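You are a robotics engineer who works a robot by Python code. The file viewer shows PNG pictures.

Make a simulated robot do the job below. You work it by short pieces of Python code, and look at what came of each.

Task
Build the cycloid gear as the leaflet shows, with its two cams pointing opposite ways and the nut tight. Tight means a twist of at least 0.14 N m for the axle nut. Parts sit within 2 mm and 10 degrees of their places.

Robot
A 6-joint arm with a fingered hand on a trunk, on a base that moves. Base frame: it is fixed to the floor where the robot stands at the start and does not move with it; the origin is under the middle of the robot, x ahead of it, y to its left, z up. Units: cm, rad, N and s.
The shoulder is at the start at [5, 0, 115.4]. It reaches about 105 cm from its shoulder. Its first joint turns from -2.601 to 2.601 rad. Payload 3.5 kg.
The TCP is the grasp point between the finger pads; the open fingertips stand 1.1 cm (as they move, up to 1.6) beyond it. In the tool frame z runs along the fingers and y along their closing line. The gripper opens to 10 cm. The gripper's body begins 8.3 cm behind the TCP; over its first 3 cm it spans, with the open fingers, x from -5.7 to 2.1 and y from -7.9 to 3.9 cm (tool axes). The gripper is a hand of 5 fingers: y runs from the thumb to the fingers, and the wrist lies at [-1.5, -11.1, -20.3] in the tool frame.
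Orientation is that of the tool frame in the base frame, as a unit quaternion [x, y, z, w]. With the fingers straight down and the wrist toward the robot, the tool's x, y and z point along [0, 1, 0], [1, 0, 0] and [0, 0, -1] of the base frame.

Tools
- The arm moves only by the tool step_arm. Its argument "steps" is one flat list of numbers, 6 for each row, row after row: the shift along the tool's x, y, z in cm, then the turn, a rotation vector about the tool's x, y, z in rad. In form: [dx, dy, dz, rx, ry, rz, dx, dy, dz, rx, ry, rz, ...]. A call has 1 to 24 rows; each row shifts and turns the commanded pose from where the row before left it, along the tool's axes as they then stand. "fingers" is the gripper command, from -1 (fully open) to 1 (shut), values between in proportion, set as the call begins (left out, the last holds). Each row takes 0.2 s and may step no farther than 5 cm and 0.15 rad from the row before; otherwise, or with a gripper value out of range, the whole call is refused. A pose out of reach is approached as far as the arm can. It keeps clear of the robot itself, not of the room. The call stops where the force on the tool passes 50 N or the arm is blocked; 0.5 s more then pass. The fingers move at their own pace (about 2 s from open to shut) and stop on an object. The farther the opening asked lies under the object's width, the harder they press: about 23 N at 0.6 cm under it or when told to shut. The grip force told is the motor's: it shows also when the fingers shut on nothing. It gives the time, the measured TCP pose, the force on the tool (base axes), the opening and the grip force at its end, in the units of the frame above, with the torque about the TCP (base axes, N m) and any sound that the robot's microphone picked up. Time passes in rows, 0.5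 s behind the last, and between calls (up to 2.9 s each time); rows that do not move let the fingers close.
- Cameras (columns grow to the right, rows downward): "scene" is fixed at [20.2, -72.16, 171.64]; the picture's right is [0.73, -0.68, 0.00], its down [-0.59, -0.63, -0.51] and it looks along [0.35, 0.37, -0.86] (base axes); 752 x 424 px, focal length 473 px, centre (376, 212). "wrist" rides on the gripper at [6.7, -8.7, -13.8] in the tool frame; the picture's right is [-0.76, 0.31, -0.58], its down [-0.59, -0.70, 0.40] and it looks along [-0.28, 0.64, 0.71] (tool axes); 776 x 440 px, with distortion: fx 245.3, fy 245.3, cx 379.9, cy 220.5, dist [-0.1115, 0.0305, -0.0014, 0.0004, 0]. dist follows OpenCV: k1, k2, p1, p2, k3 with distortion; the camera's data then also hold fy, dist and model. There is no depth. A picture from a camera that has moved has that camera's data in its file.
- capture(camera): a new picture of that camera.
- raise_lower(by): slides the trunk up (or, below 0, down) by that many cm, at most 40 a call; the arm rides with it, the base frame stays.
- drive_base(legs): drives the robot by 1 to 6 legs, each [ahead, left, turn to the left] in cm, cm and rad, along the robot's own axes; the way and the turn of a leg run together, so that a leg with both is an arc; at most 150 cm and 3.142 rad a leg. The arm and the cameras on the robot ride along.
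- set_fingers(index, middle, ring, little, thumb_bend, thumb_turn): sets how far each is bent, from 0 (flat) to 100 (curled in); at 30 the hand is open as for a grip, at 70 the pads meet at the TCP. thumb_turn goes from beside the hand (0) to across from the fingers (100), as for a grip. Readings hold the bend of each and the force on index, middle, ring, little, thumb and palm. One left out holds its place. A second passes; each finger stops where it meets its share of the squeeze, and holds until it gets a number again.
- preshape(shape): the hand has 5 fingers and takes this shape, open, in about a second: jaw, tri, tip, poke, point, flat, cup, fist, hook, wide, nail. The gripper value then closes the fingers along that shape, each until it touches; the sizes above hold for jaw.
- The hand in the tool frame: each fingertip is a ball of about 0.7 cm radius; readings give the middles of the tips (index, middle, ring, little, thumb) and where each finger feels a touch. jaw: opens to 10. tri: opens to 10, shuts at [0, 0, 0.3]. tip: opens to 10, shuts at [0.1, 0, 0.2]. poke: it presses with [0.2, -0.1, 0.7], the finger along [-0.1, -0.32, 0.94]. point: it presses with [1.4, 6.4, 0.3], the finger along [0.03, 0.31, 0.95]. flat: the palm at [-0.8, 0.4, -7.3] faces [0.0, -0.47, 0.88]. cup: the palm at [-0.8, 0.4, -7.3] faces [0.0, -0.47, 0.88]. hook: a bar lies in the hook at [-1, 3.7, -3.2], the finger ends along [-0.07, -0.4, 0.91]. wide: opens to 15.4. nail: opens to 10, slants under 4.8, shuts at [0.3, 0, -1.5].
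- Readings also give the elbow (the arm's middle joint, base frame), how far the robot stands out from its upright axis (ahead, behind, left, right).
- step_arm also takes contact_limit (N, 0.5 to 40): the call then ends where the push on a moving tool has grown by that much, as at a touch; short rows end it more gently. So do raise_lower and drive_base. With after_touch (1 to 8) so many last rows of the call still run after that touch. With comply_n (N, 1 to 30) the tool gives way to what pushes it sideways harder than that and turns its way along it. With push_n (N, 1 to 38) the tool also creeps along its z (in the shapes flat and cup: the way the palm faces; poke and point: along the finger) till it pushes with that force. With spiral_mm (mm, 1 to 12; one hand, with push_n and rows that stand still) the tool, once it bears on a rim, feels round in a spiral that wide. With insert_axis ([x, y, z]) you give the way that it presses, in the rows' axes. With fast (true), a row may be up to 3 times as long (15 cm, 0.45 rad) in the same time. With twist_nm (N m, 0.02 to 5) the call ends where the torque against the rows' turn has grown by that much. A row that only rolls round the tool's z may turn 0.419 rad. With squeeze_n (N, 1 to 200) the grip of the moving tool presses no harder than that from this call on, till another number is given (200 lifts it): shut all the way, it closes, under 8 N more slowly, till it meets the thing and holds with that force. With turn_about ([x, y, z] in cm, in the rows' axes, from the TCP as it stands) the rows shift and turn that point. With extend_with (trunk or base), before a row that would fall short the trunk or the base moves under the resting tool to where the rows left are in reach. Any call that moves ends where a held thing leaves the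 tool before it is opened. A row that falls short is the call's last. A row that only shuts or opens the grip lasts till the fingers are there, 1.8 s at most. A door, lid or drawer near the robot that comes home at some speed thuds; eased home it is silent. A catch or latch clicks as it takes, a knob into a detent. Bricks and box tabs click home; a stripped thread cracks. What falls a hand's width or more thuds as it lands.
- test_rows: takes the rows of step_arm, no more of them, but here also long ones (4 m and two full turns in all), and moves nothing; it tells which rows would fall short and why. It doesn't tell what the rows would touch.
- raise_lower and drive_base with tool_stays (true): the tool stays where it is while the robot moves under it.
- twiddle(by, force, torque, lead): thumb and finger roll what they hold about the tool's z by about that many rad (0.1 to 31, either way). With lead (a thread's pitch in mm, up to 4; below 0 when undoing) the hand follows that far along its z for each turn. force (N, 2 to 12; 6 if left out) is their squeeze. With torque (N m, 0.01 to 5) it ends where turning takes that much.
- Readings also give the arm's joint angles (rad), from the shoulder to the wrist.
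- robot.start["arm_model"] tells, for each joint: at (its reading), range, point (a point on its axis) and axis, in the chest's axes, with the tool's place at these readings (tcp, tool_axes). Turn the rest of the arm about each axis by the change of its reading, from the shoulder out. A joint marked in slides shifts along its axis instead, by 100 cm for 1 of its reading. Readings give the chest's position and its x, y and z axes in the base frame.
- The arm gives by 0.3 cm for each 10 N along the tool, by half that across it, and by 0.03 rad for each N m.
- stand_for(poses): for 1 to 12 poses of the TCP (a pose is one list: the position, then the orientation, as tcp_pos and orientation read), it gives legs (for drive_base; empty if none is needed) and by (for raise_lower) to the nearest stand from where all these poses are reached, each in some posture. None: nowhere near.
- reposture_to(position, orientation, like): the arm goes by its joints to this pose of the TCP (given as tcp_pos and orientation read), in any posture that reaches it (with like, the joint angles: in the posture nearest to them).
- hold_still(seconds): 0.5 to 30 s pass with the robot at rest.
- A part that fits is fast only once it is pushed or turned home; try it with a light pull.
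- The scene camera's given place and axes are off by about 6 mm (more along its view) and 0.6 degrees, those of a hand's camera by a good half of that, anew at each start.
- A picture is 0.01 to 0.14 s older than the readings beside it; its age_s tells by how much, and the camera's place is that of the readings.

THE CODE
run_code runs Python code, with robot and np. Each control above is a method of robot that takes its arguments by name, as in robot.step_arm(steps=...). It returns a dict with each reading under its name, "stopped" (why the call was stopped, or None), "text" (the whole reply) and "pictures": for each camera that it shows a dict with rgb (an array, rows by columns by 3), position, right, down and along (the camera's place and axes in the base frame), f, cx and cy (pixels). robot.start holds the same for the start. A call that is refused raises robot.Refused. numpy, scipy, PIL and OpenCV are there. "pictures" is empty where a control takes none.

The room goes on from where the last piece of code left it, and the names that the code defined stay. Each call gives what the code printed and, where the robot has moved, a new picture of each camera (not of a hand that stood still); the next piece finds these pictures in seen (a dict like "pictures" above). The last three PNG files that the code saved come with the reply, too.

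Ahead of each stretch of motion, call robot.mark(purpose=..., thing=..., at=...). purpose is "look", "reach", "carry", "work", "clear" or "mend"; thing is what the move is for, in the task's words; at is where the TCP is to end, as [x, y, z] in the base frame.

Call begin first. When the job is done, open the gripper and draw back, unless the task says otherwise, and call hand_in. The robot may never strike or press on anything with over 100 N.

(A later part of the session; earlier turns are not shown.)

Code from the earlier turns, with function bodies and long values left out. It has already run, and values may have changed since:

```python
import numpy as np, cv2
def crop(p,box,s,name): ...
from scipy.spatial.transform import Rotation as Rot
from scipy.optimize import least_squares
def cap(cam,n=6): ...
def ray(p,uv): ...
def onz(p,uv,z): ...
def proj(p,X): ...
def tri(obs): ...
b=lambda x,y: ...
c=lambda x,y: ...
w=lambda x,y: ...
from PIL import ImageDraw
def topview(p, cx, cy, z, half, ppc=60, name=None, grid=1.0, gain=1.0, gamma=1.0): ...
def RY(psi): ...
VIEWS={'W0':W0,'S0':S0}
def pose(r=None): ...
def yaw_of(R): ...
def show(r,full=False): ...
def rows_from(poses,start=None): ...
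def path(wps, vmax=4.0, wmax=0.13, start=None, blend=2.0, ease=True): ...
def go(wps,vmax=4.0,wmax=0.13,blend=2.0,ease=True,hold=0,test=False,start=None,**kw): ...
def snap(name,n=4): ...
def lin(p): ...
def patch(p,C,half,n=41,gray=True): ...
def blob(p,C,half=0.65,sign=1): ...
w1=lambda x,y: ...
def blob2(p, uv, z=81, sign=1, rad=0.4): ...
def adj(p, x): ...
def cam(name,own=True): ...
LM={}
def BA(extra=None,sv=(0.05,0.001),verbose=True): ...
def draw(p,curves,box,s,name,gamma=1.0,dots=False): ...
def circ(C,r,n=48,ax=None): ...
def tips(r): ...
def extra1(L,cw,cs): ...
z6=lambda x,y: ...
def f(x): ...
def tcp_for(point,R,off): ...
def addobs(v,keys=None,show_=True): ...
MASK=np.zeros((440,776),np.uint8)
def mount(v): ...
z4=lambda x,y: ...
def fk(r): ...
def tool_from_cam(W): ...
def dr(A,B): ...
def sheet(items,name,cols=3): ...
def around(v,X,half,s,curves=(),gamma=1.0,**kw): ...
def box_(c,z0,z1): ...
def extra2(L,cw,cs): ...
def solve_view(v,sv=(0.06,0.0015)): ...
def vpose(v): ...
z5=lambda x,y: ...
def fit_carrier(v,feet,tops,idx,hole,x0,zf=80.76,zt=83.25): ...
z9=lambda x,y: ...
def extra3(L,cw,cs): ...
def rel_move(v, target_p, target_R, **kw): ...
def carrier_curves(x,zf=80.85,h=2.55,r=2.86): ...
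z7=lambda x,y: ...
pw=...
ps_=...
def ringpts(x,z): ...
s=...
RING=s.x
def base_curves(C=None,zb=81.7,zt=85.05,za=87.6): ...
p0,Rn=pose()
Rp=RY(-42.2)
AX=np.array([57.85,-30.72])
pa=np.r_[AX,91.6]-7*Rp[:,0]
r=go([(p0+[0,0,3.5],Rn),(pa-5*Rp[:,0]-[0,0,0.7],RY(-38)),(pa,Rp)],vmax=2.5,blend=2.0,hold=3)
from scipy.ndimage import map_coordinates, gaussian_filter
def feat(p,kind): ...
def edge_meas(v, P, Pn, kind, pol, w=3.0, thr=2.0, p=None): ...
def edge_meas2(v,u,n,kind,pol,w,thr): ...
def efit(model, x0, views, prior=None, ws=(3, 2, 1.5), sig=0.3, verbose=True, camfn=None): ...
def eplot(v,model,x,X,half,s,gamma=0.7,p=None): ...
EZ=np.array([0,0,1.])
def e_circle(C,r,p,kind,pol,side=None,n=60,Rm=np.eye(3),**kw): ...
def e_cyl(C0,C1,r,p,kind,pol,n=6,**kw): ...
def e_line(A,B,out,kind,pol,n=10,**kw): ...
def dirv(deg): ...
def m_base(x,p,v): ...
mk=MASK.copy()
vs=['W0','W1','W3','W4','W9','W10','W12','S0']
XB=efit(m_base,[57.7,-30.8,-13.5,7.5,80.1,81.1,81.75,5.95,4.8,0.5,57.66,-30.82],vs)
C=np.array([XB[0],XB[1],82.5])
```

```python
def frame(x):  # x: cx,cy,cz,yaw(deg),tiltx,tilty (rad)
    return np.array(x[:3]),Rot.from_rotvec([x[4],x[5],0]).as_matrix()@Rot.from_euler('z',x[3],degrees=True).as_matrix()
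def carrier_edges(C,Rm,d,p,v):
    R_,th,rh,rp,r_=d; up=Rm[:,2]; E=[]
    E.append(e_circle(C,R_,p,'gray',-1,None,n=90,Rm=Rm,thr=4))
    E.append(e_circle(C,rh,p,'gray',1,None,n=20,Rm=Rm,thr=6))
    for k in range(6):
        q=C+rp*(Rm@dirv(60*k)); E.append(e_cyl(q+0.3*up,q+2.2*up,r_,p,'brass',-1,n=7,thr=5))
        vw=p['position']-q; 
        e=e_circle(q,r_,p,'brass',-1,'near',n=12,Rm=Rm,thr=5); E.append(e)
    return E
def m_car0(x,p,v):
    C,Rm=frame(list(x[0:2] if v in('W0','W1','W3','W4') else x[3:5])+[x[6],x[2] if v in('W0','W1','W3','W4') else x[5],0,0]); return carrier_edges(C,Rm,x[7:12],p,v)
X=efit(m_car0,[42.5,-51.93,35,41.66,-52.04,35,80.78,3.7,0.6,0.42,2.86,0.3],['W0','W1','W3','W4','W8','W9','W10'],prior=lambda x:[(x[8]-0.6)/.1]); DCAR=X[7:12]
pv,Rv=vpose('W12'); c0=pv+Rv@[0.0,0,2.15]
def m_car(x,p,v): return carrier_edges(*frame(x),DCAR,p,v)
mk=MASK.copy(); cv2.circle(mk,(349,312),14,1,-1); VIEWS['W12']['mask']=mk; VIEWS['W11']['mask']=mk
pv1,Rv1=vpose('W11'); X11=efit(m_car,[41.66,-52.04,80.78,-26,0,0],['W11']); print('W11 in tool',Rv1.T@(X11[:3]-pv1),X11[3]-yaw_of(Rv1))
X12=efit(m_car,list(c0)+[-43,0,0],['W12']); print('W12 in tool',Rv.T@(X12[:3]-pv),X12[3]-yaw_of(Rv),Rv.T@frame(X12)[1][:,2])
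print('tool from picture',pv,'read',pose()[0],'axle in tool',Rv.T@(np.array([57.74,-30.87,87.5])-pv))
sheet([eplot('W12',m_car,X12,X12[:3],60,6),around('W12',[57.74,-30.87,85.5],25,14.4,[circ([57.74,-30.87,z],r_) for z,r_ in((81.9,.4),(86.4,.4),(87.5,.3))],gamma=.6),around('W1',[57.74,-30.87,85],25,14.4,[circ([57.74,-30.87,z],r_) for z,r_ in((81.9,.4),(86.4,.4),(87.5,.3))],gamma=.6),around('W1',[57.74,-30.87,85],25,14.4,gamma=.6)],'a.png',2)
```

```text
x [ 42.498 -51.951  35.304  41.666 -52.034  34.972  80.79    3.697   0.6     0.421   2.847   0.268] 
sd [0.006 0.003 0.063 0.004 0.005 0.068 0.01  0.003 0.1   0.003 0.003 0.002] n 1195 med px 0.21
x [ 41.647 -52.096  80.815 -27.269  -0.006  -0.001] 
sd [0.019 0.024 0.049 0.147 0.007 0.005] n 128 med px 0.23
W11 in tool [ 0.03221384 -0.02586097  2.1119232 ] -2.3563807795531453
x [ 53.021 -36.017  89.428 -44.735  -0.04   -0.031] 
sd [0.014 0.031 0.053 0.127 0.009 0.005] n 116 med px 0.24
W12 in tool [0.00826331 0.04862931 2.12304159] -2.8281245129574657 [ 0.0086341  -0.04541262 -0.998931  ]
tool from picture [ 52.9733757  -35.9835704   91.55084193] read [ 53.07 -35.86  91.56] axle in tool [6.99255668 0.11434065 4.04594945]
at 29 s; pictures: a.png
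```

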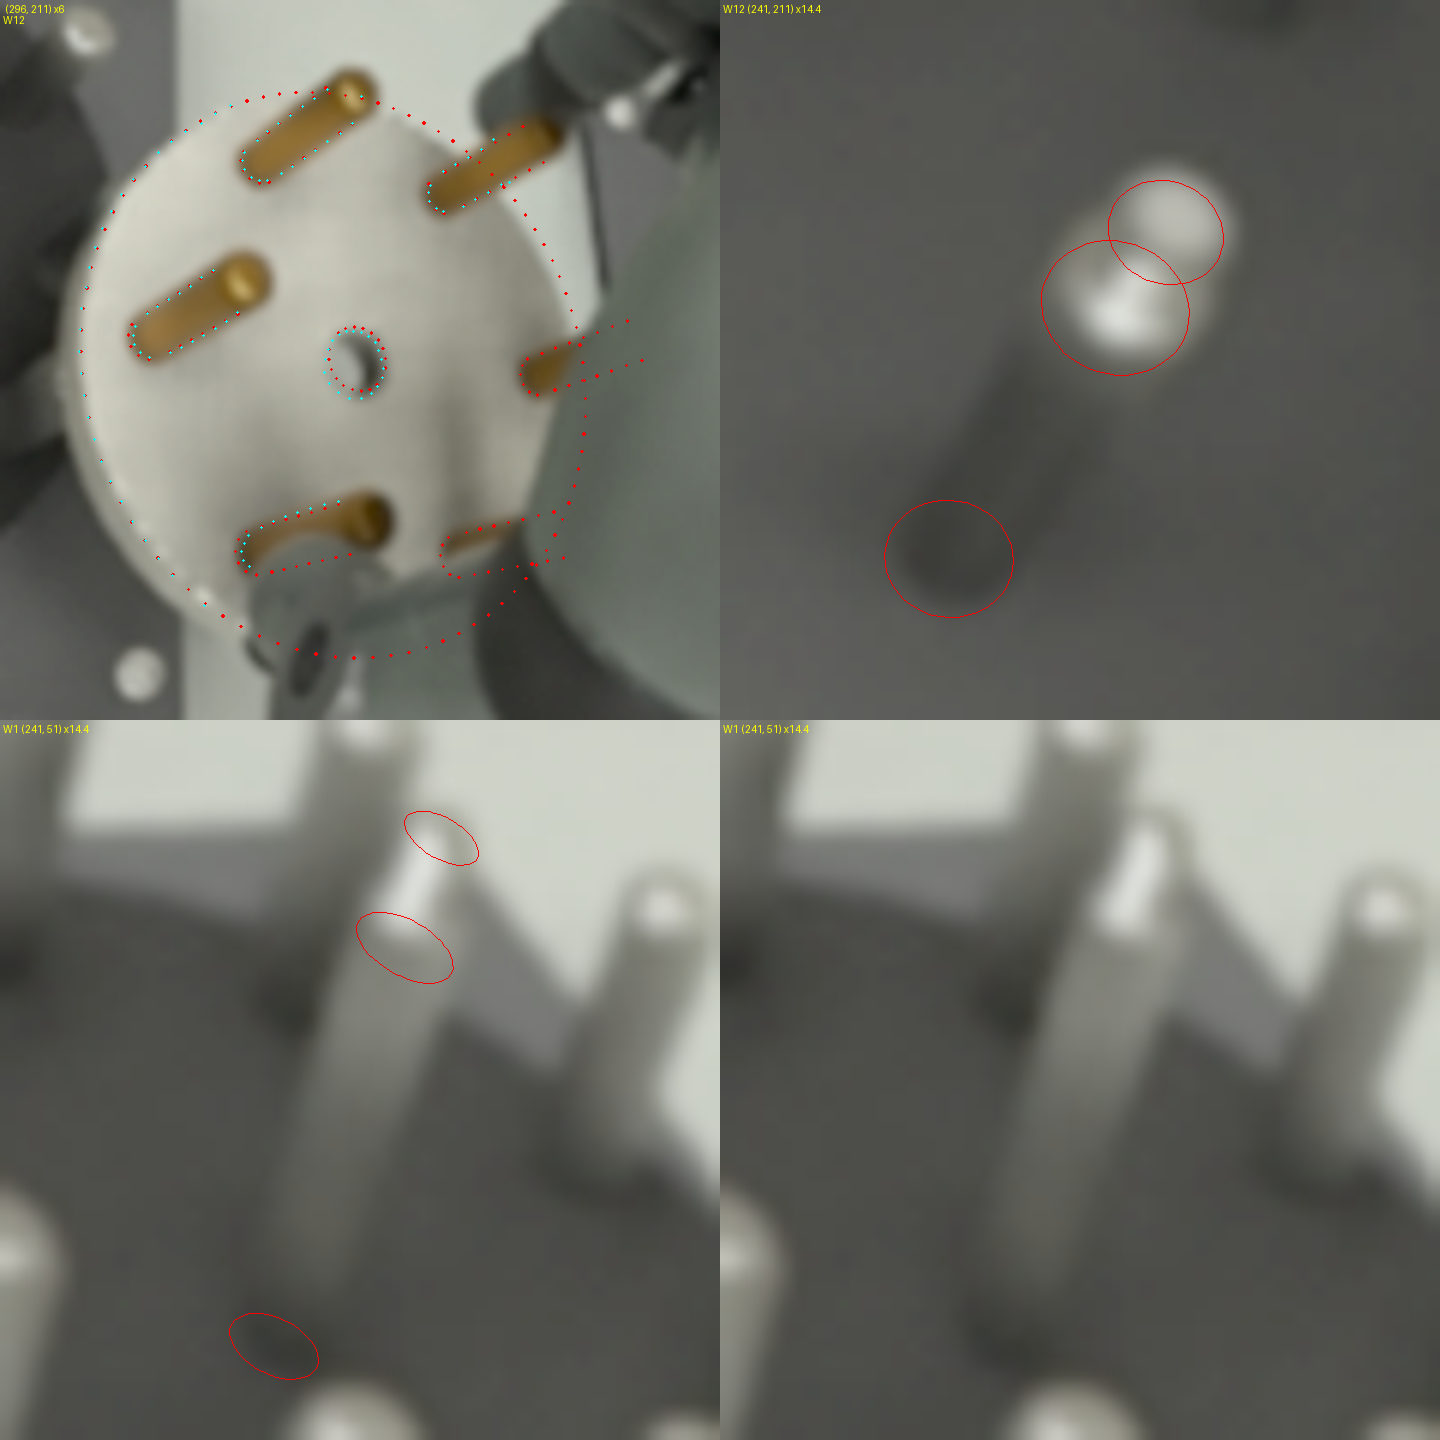

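```python
AX=np.array([57.75,-30.88]); A0=-13.6
def inhand(v,x):
    pv,Rv=vpose(v); C,Rm=frame(x); return Rv.T@(C-pv),Rv.T@Rm
def tool_for(ih,C,yaw):
    Rm=Rot.from_euler('z',yaw,degrees=True).as_matrix(); R=Rm@ih[1].T; return np.array(C,float)-R@ih[0],R
Xu=X12.copy(); Xu[4:6]*=0.85; IH=inhand('W12',Xu)
pt,Rt=tool_for(IH,np.r_[AX,88.7],A0-30); print(pt,yaw_of(Rt))
pv,Rv=vpose('W12')
r=go([(pt+[0,0,0.6]-1.0*Rt[:,0],Rt),(pt,Rt)],start=(pv,Rv),vmax=1.8,blend=0.8,hold=2)
W13,S13=snap('13'); W13['mask']=mk; addobs('W13'); solve_view('W13')
pv,Rv=vpose('W13'); X13=efit(m_car,list(pv+Rv@IH[0])+[A0-30,0,0],['W13']); print('tool',pv,'in hand',inhand('W13',X13)[0])
sheet([eplot('W13',m_car,X13,X13[:3],60,6),eplot('W13',m_base,XB,[57.7,-30.9,82],120,3)],'a.png',2)
```

```text
[ 57.75880147 -30.91875933  90.82324255] -40.764167625242244
t 30.5 tcp [ 58.13 -30.8   90.73] yaw -41.07 z-axis [-0.0232  0.0268 -0.9994] F [-0.3, 0.0, -0.1] M [0.01, 0.01, -0.02] open 5.67 grip 10.4 ff [9.3, 0.0, 0.0, 0.1, 9.2, 0.0] STOP: None
    mean force [0.22, 0.23, -0.75]
    touch [[-0.02, 3.2, -0.25], None, None, None, [0.06, -3.08, 0.28]]
    joints allow a turn about the tool's z of [2.094, -2.443]
W13 bFL [239.9 365.8] [-0.24  0.27]
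W13 bBR [371.  237.6] None
W13 bBL [259.2 216.3] [-0.35  0.13]
W13 dFR [116.8 268.6] [-0.27  0.14]
W13 dBR [164.1 150. ] [-0.24 -0.  ]
W13 ['bFL', 'bBL', 'dFR', 'dBR'] [ 0.01   -0.0094  0.008   0.0001  0.0002 -0.0001] res [-0.01 -0.08  0.16 -0.03 -0.08  0.02 -0.01  0.08]
x [ 57.763 -30.862  88.691 -43.428   0.016   0.017] 
sd [0.013 0.029 0.05  0.145 0.008 0.005] n 121 med px 0.24
tool [ 57.81874119 -30.93685465  90.749112  ] in hand [ 0.00509286 -0.02647483  2.05999828]
at 31 s; pictures: scene, wrist, a.png
```

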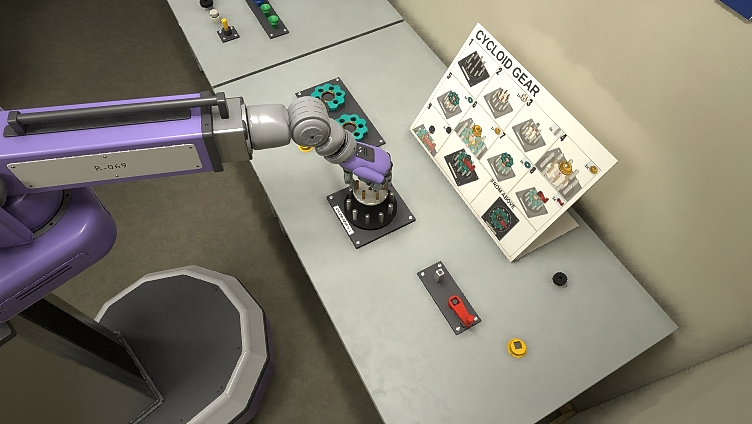

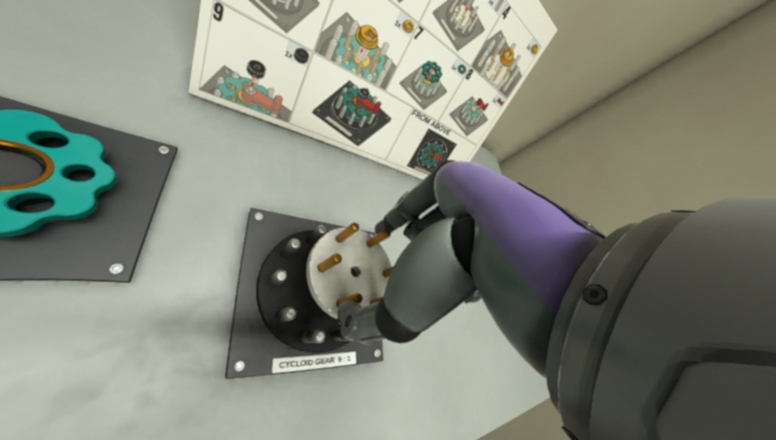

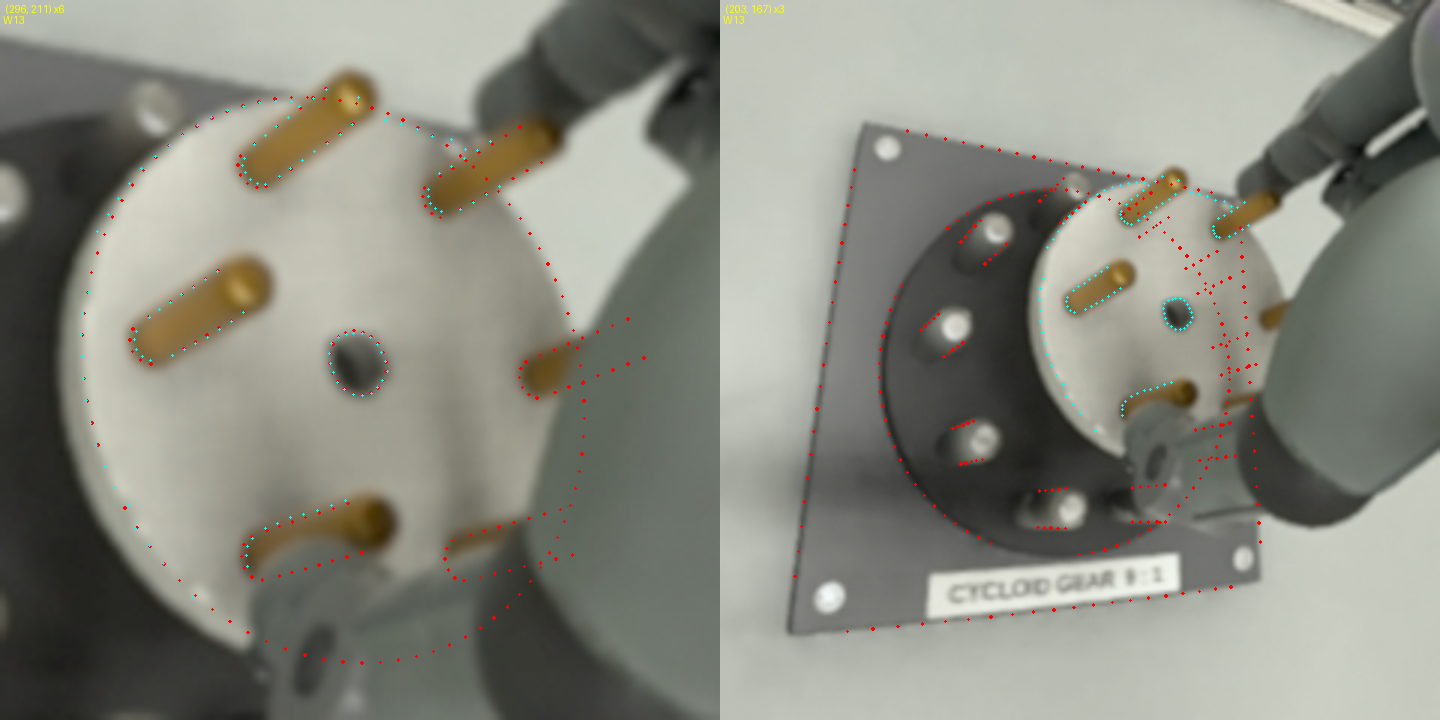

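```python
def descend(v,ih,C0,yaw,dz_list,limit=3.0,**kw):
    # first row sets the part's pose to (C0,yaw), the rest sink straight down
    pv,Rv=vpose(v); pt,Rt=tool_for(ih,C0,yaw); ps=[]; z=0
    for dz in dz_list: z+=dz; ps.append((pt-[0,0,z],Rt))
    return show(robot.step_arm(steps=rows_from(ps,(pv,Rv)),contact_limit=limit,**kw))
Xu=X13.copy(); Xu[4:6]*=0.7; IH=inhand('W13',Xu)
r=descend('W13',IH,np.r_[AX,88.69],A0-30,[0.2]*10+[0.4]*9+[0.2]*3,limit=3.0)
W14,S14=snap('14'); W14['mask']=mk; addobs('W14'); solve_view('W14')
pv,Rv=vpose('W14'); X14=efit(m_car,list(pv+Rv@IH[0])+[A0-30,0,0],['W14']); print('tool',pv,'in hand',inhand('W14',X14)[0])
sheet([eplot('W14',m_car,X14,X14[:3],90,4),around('S14',[57.7,-30.9,83],36,10)],'a.png',2)
```

```text
t 35.4 tcp [ 57.91 -30.79  85.1 ] yaw -41.07 z-axis [-0.0136  0.0202 -0.9997] F [2.6, -0.5, 0.9] M [0.02, 0.05, -0.09] open 5.69 grip 10.2 ff [9.6, 0.0, 0.1, 0.0, 13.0, 0.0] STOP: stopped in row 22: the force on the tool changed by as much as was asked; the commanded pose now lies on the row's line, as far along as the tool got
    touch [[-0.01, 3.2, -0.26], None, None, None, [0.04, -3.47, 0.18]]
    joints allow a turn about the tool's z of [2.269, -2.793]
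    stopped in row 22 the force on the tool changed by as much as was asked; the commanded pose now lies on the row's line, as far along as the tool got
W14 bFL [252.5 374.7] [-0.34 -0.28]
W14 bFR [413.8 354.7] [ 0.21 -0.33]
W14 bBL [273.2 189.8] [-0.25 -0.63]
W14 dFR [ 88.1 246.8] [-0.51 -0.84]
W14 dBR [157.3 106.2] [-0.19 -0.79]
W14 ['bFL', 'bFR', 'bBL', 'dFR', 'dBR'] [ 0.0023  0.0422  0.0308 -0.0001 -0.0003 -0.0002] res [ 0.09 -0.13 -0.12  0.06  0.16  0.03 -0.07  0.06 -0.04  0.03]
x [ 57.79  -30.841  82.941 -46.053  -0.015   0.016] 
sd [0.018 0.033 0.069 0.171 0.007 0.006] n 118 med px 0.31
tool [ 57.81175616 -30.83978578  85.06080842] in hand [-0.02805412  0.03672632  2.119848  ]
at 35 s; pictures: scene, wrist, a.png
```

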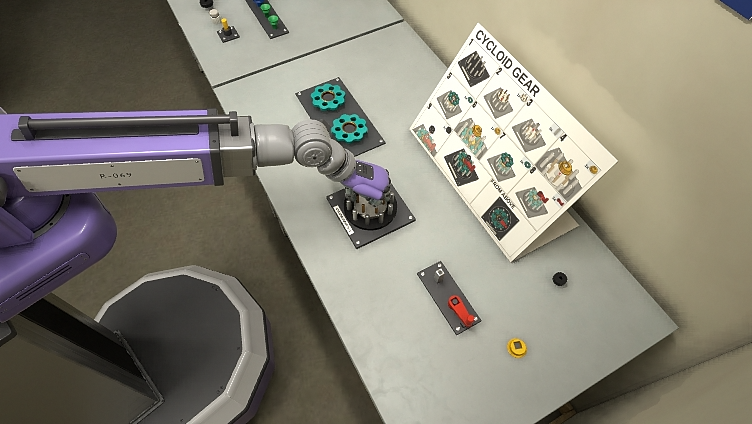

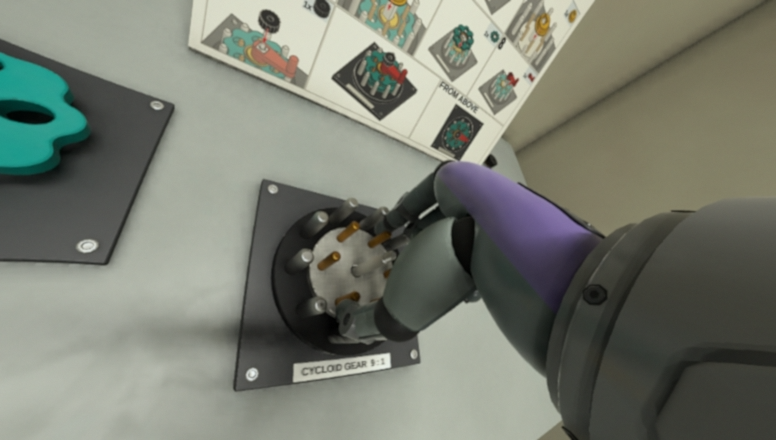

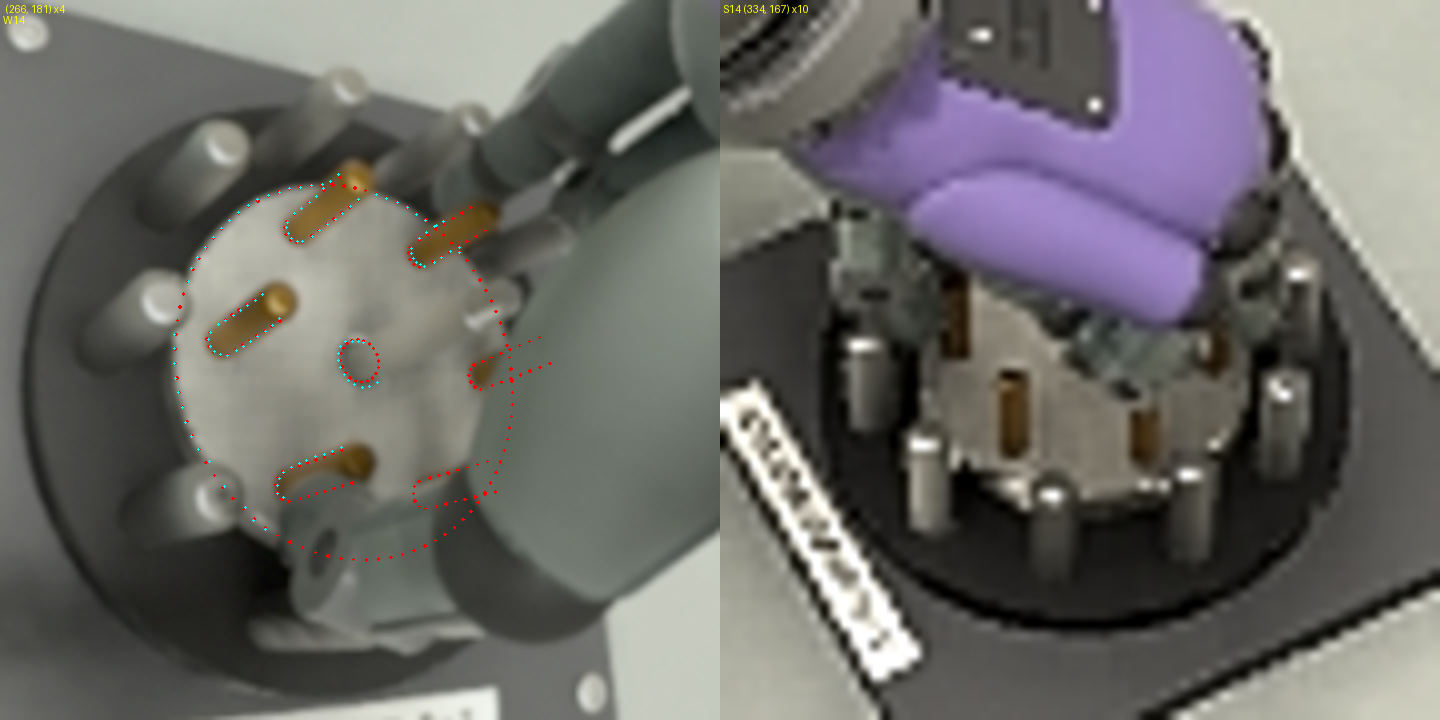

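```python
r=show(robot.step_arm(steps=[0,0,-0.2,0,0,-0.01, 0,0,-0.15,0,0,-0.012]+[0]*6))
W15,S15=snap('15'); W15['mask']=mk; addobs('W15',show_=False); solve_view('W15')
pv,Rv=vpose('W15'); X15=efit(m_car,list(pv+Rv@IH[0])+[A0-31,0,0],['W15']); print('tool',pv,yaw_of(Rv),'in hand',inhand('W15',X15)[0])
```

```text
t 36.1 tcp [ 58.07 -30.79  85.38] yaw -39.84 z-axis [-0.0139  0.0156 -0.9998] F [1.8, 0.6, -1.7] M [0.01, 0.01, -0.1] open 5.66 grip 9.8 ff [11.3, 0.0, 0.0, 0.0, 13.1, 0.0] STOP: None
    touch [[-0.04, 3.31, -0.08], None, None, None, [-0.01, -3.3, 0.37]]
    joints allow a turn about the tool's z of [2.269, -2.618]
W15 ['bFL', 'bFR', 'bBL', 'dFR', 'dBR'] [ 0.0296  0.0698 -0.0202 -0.0005 -0.0002 -0.0005] res [ 0.06 -0.04 -0.06  0.02  0.22  0.04 -0.08  0.04 -0.05  0.03]
x [ 57.76  -30.791  83.326 -44.594  -0.013   0.008] 
sd [0.017 0.03  0.062 0.17  0.007 0.006] n 121 med px 0.30
tool [ 57.80237549 -30.81726361  85.37744346] -39.881083590697365 in hand [-0.01767074 -0.01082058  2.05147066]
at 36 s; pictures: scene, wrist
```

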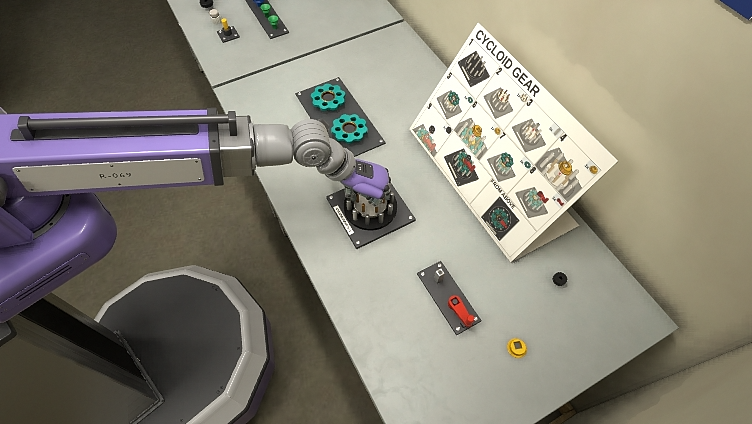

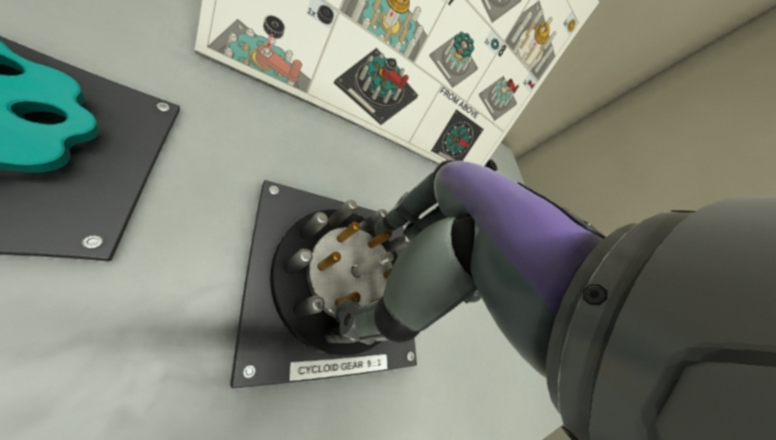

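```python
def prism_curves(C,yaw,h,z0,z1):
    cs=[np.r_[C[:2],0]+h*np.sqrt(2)*dirv(yaw+45+90*k) for k in range(5)]
    return [np.array([q+z*EZ for q in cs]) for z in(z0,z1)]+[np.array([q+z0*EZ,q+z1*EZ]) for q in cs[:4]]
tp,e=tri([(cam('S0'),c(540,194)),(cam('W0'),w(887,757)),(cam('W3'),np.array([270+699/5,120+272/5])),(cam('W4'),np.array([200+991/4,20+503/4]))]); print(tp,e)
sheet([around(v,tp-[0,0,1.7],h,360/h/1.5,prism_curves(tp,A0,0.6,80.65,tp[2]),gamma=.7) for v,h in(('W0',15),('W3',24),('W4',27),('W9',24),('W11',27),('S0',10))],'a.png',3)
sheet([around(v,tp-[0,0,1.7],h,360/h/1.5,gamma=.7) for v,h in(('W0',15),('W3',24),('W4',27),('W9',24),('W11',27),('S0',10))],'b.png',3)
crop(VIEWS['W13'],(185,0,545,180),4,'c.png')
```

```text
[ 56.47893373 -53.11844612  84.4680226 ] [array([-0., -0.]), array([ 0.1, -0.5]), array([-0.2,  0.7]), array([0. , 0.3])]
at 36 s; pictures: a.png, b.png, c.png
```

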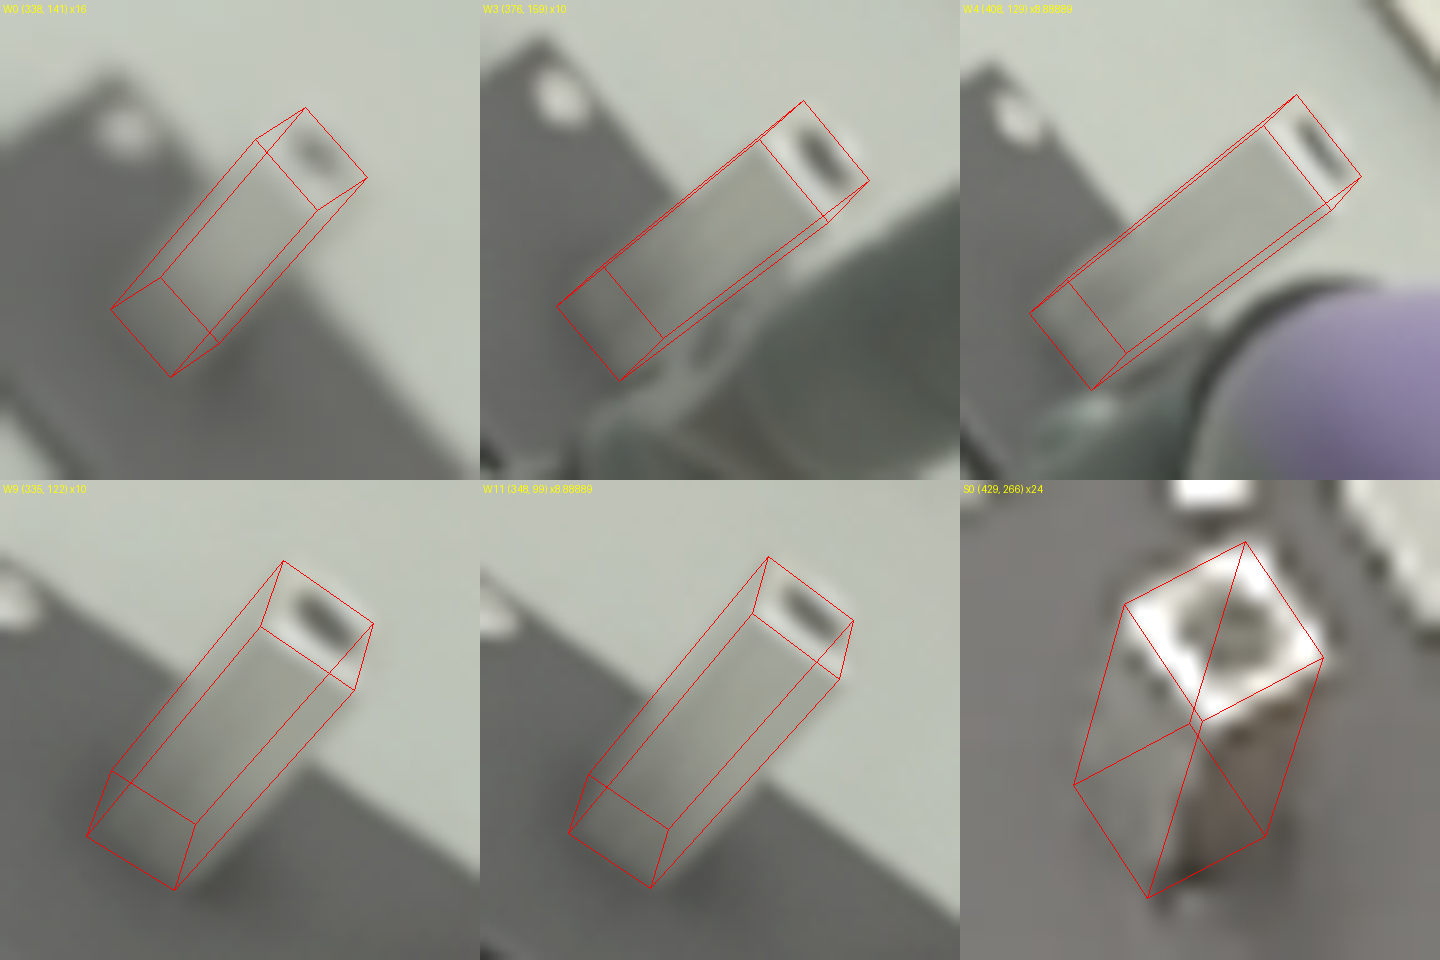

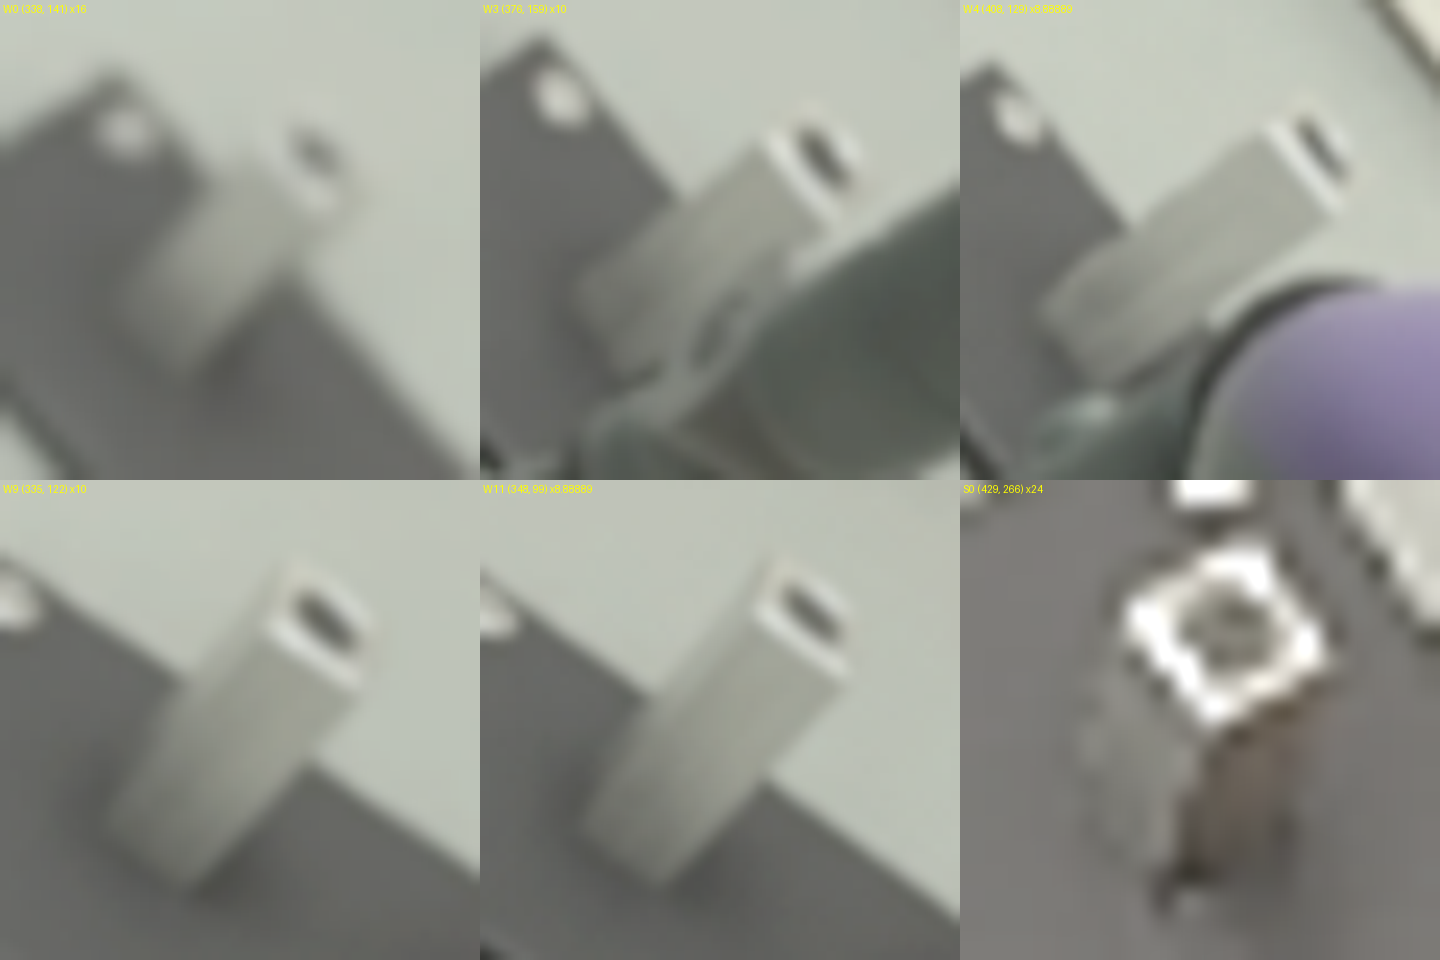

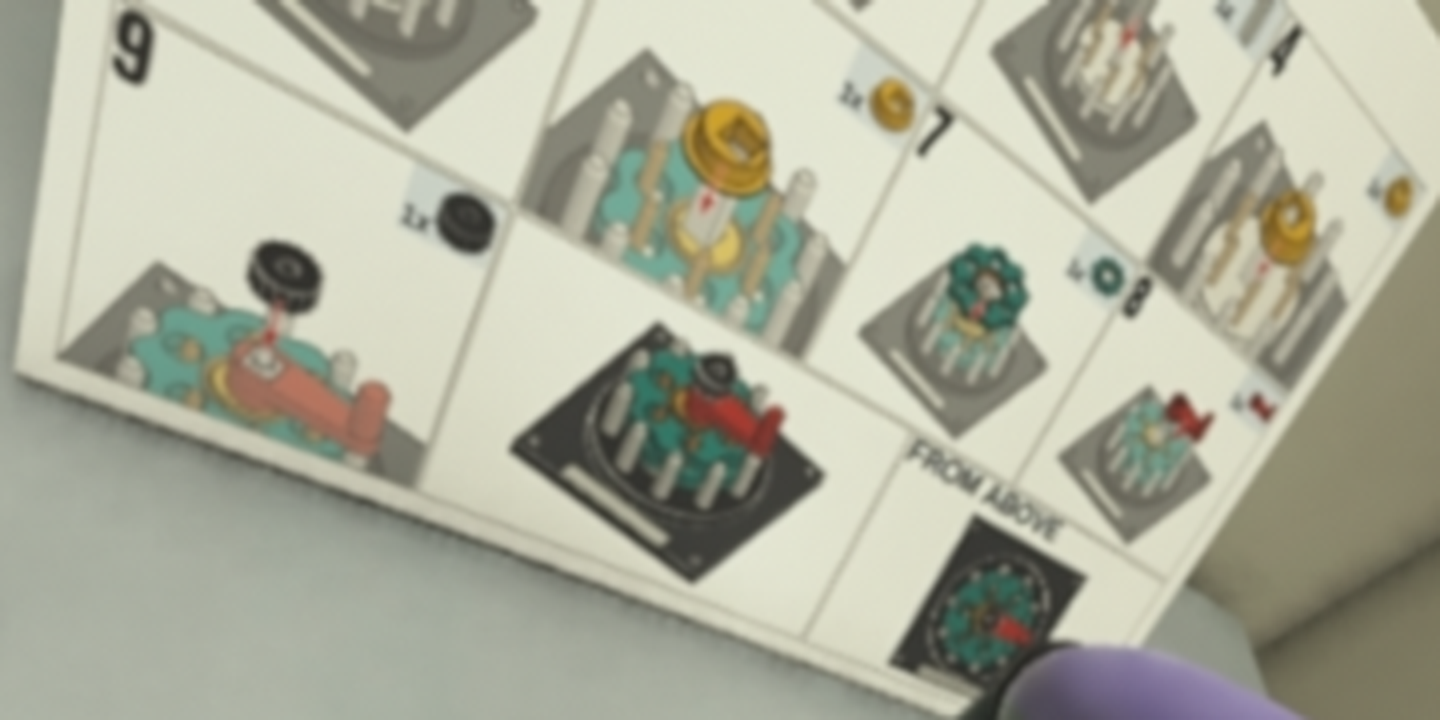

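```python
SL=tp.copy()
pv,Rv=vpose('W15')
robot.mark(purpose='clear',thing='output plate',at=[float(pv[0]),float(pv[1]),89.5])
ps=[(pv,Rv),(pv+[0,0,.15],Rv),(pv+[0,0,.5],Rv),(pv+[0,0,1.2],Rv),(pv+[0,0,2.4],Rv),(pv+[0,0,3.8],Rv)]
r=show(robot.step_arm(steps=rows_from(ps,(pv,Rv)),fingers=-0.3))
robot.mark(purpose='reach',thing='square sleeve',at=[float(SL[0]),float(SL[1]),83.8])
Rs=RY(A0)
r=go([(pv+[0,0,5.0],Rv),([SL[0],SL[1]+4,89.5],Rs),([SL[0],SL[1],87.5],Rs)],start=(pv+[0,0,3.8],Rv),vmax=3.0,blend=1.2,fingers=0.4,hold=1); print(r['fingertips'],r['bend'])
W16,S16=snap('16'); W16['mask']=MASK; addobs('W16'); solve_view('W16')
sheet([around('S16',[57.7,-30.9,83],36,10,carrier_curves([AX[0],AX[1],np.radians(A0-30)],82.6)),around('S16',[57.7,-30.9,83],36,10),around('W16',SL-[0,0,1.5],60,6,prism_curves(SL,A0,0.6,80.65,SL[2]))],'a.png',2)
```

```text
t 38.7 tcp [ 57.83 -30.74  89.31] yaw -39.84 z-axis [-0.0121  0.0164 -0.9998] F [0.2, -1.0, -0.2] M [0.01, 0.0, 0.03] open 6.53 grip 0.0 ff [0.0, 0.0, 0.0, 0.0, 0.1, 0.0] STOP: None
    joints allow a turn about the tool's z of [2.094, -2.443]
t 41.3 tcp [ 56.64 -53.04  87.53] yaw -13.40 z-axis [-0.0056  0.0007 -1.    ] F [0.1, 0.4, 0.2] M [-0.03, 0.03, 0.01] open 2.5 grip 0.0 ff [0.0, 0.0, 0.1, 0.0, 0.0, 0.0] STOP: None
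    joints allow a turn about the tool's z of [2.793, -1.396]
[[0.01, 2.22, 0.42], [-0.93, -1.19, -3.19], [-2.46, -1.73, -4.01], [-3.36, -1.58, -4.86], [0.02, -2.27, 0.3]] [55.0, 91.0, 93.0, 96.0, 59.0, 100.0]
W16 bBR [198.  156.6] [0.49 0.75]
W16 cFL [294.1 288.6] [0.46 1.03]
W16 cBL [316.9 250. ] [0.44 0.69]
W16 cFR [407.4 354.8] [0.27 0.73]
W16 ['bBR', 'cFL', 'cBL', 'cFR'] [-0.0311 -0.0572  0.0006  0.0007 -0.0003 -0.0002] res [-0.04  0.05 -0.03 -0.21 -0.05  0.07  0.08  0.  ]
at 41 s; pictures: scene, wrist, a.png
```

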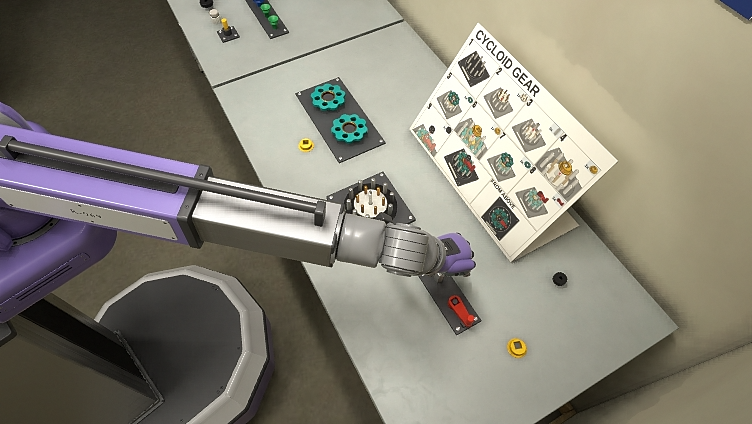

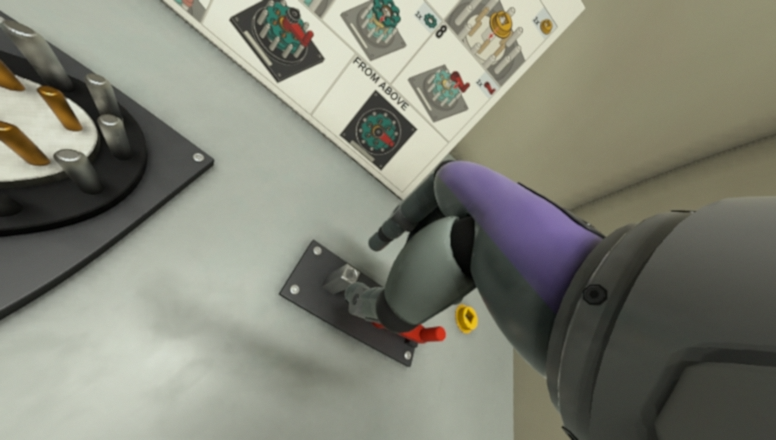

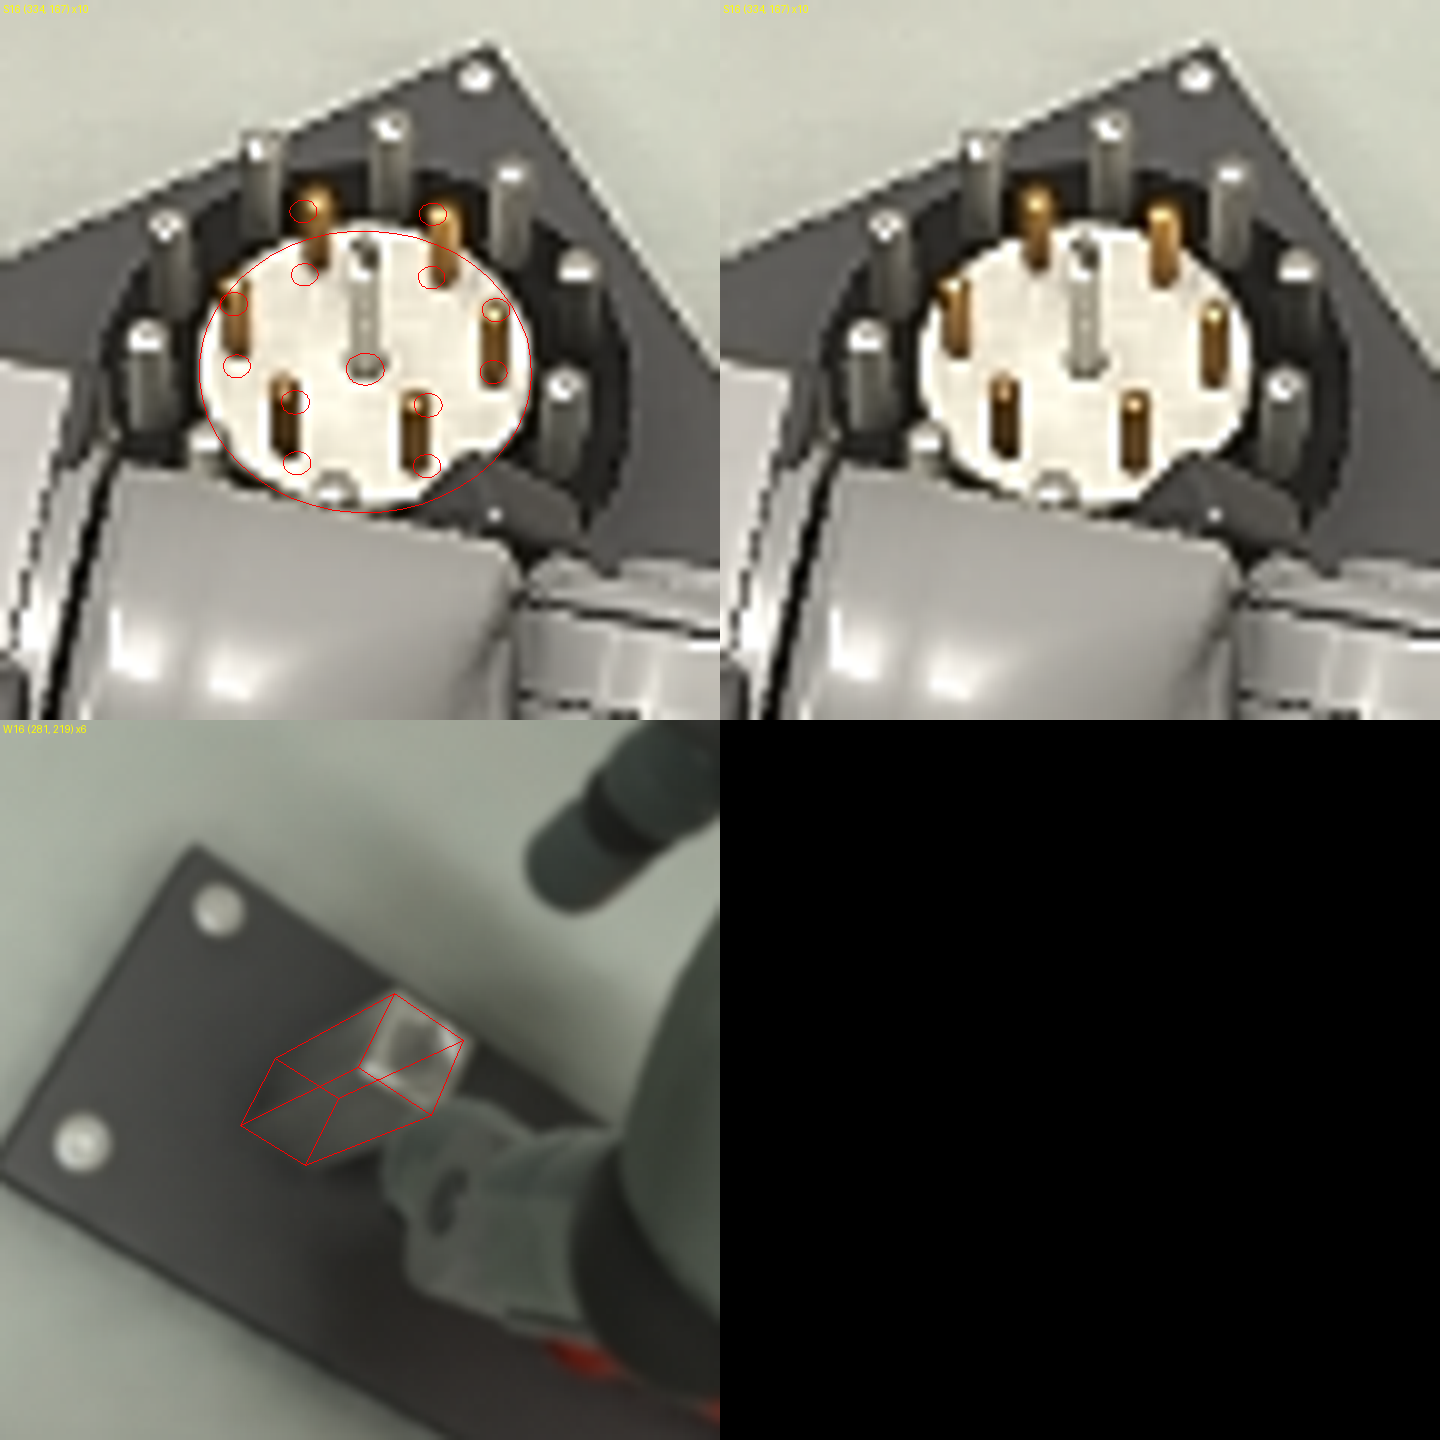

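```python
def m_carA(x,p,v):
    E=carrier_edges(*frame([AX[0],AX[1],x[0],x[1],0,0]),DCAR,p,v); return E[:1]+E[2:]
XC=efit(m_carA,[82.75,-48.5],['S16']); XC=efit(m_carA,XC,['S16','W16'])
sheet([eplot('S16',m_carA,XC,[57.7,-30.9,83],30,12),eplot('W16',m_carA,XC,[58.5,-33.5,83],72,5)],'a.png',2)
def square_edges(C,Rm,h,kind,pol,n=6,**kw):
    return [e_line(C+Rm@(h*(dirv(90*k)-dirv(90*k+90))),C+Rm@(h*(dirv(90*k)+dirv(90*k+90))),Rm@dirv(90*k),kind,pol,n=n,**kw) for k in range(4)]
def sleeve_edges(C,Rm,h,L,rb,p,v,ztop=0.4,zbot=0.5):
    up=Rm[:,2]; E=square_edges(C,Rm,h,'gray',-1,thr=5); E.append(e_circle(C,rb,p,'gray',1,None,n=16,Rm=Rm,thr=5))
    vw=Rm.T@(p['position']-C); az=np.degrees(np.arctan2(vw[1],vw[0]))
    for k in range(4):
        f1=vw@dirv(90*k)>h; f2=vw@dirv(90*k+90)>h
        if f1!=f2:
            q=C+Rm@(h*np.sqrt(2)*dirv(90*k+45)); E.append(e_line(q-ztop*up,q-(L-zbot)*up,q-C,'gray',0,n=12,thr=4))
    return E
def m_sl(x,p,v): return sleeve_edges(*frame([x[0],x[1],x[2],x[3],0,0]),x[4],3.8,x[5],p,v)
mk16=MASK.copy(); cv2.fillPoly(mk16,[np.int32([[343,287],[352,280],[385,280],[385,325],[345,320]])],1); W16['mask']=mk16
XS=efit(m_sl,list(SL)+[A0,0.6,0.42],['W0','W3','W4','W9','W10','W11','W16','S0'],ws=(2,1.5,1.5))
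XS16=efit(lambda x,p,v:m_sl([x[0],x[1],XS[2],x[2],XS[4],XS[5]],p,v),[XS[0],XS[1],XS[3]],['W16'],ws=(2,1.5,1.5))
sheet([eplot('W16',m_sl,XS,SL-[0,0,1.5],30,12),eplot('W11',m_sl,XS,SL-[0,0,1.5],30,12)],'b.png',2)
def tool_ray(v,uv,x):
    p=cam(v); pv,Rv=vpose(v); o=Rv.T@(p['position']-pv); d=Rv.T@ray(p,uv)[0]; return o+d*(x-o[0])/d[0]
for xx in(0.7,0.9,1.1):
    print(xx,[(tool_ray(v,uv,xx).round(2),np.linalg.norm((tool_ray(v,uv,xx)-VIEWS[v]['rd']['fingertips'][4])[1:]).round(2)) for v,uv in(('W16',(355.5,299)),('W11',(346.7,320)),('W1',(340,341.7)),('W4',(343,340)))])
```

```text
x [ 82.933 -49.746] 
sd [0.022 0.241] n 202 med px 0.18
x [ 82.782 -49.743] 
sd [0.008 0.103] n 273 med px 0.25
x [ 56.463 -53.177  84.528 -13.698   0.651   0.373] 
sd [0.008 0.005 0.009 0.548 0.003 0.006] n 384 med px 0.20
x [ 56.462 -53.182 -12.524] 
sd [0.008 0.009 1.319] n 50 med px 0.17
0.7 [(array([ 0.7 , -3.43, -1.4 ]), 2.06), (array([ 0.7 , -4.74, -1.37]), 1.94), (array([ 0.7 , -5.97, -1.63]), 2.03), (array([ 0.7 , -5.89, -1.89]), 2.23)]
0.9 [(array([ 0.9 , -3.62, -1.85]), 2.54), (array([ 0.9 , -4.88, -1.82]), 2.39), (array([ 0.9 , -6.07, -2.06]), 2.48), (array([ 0.9 , -5.99, -2.32]), 2.62)]
1.1 [(array([ 1.1 , -3.82, -2.29]), 3.02), (array([ 1.1 , -5.03, -2.26]), 2.85), (array([ 1.1 , -6.17, -2.5 ]), 2.92), (array([ 1.1 , -6.1 , -2.74]), 3.01)]
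at 41 s; pictures: a.png, b.png
```

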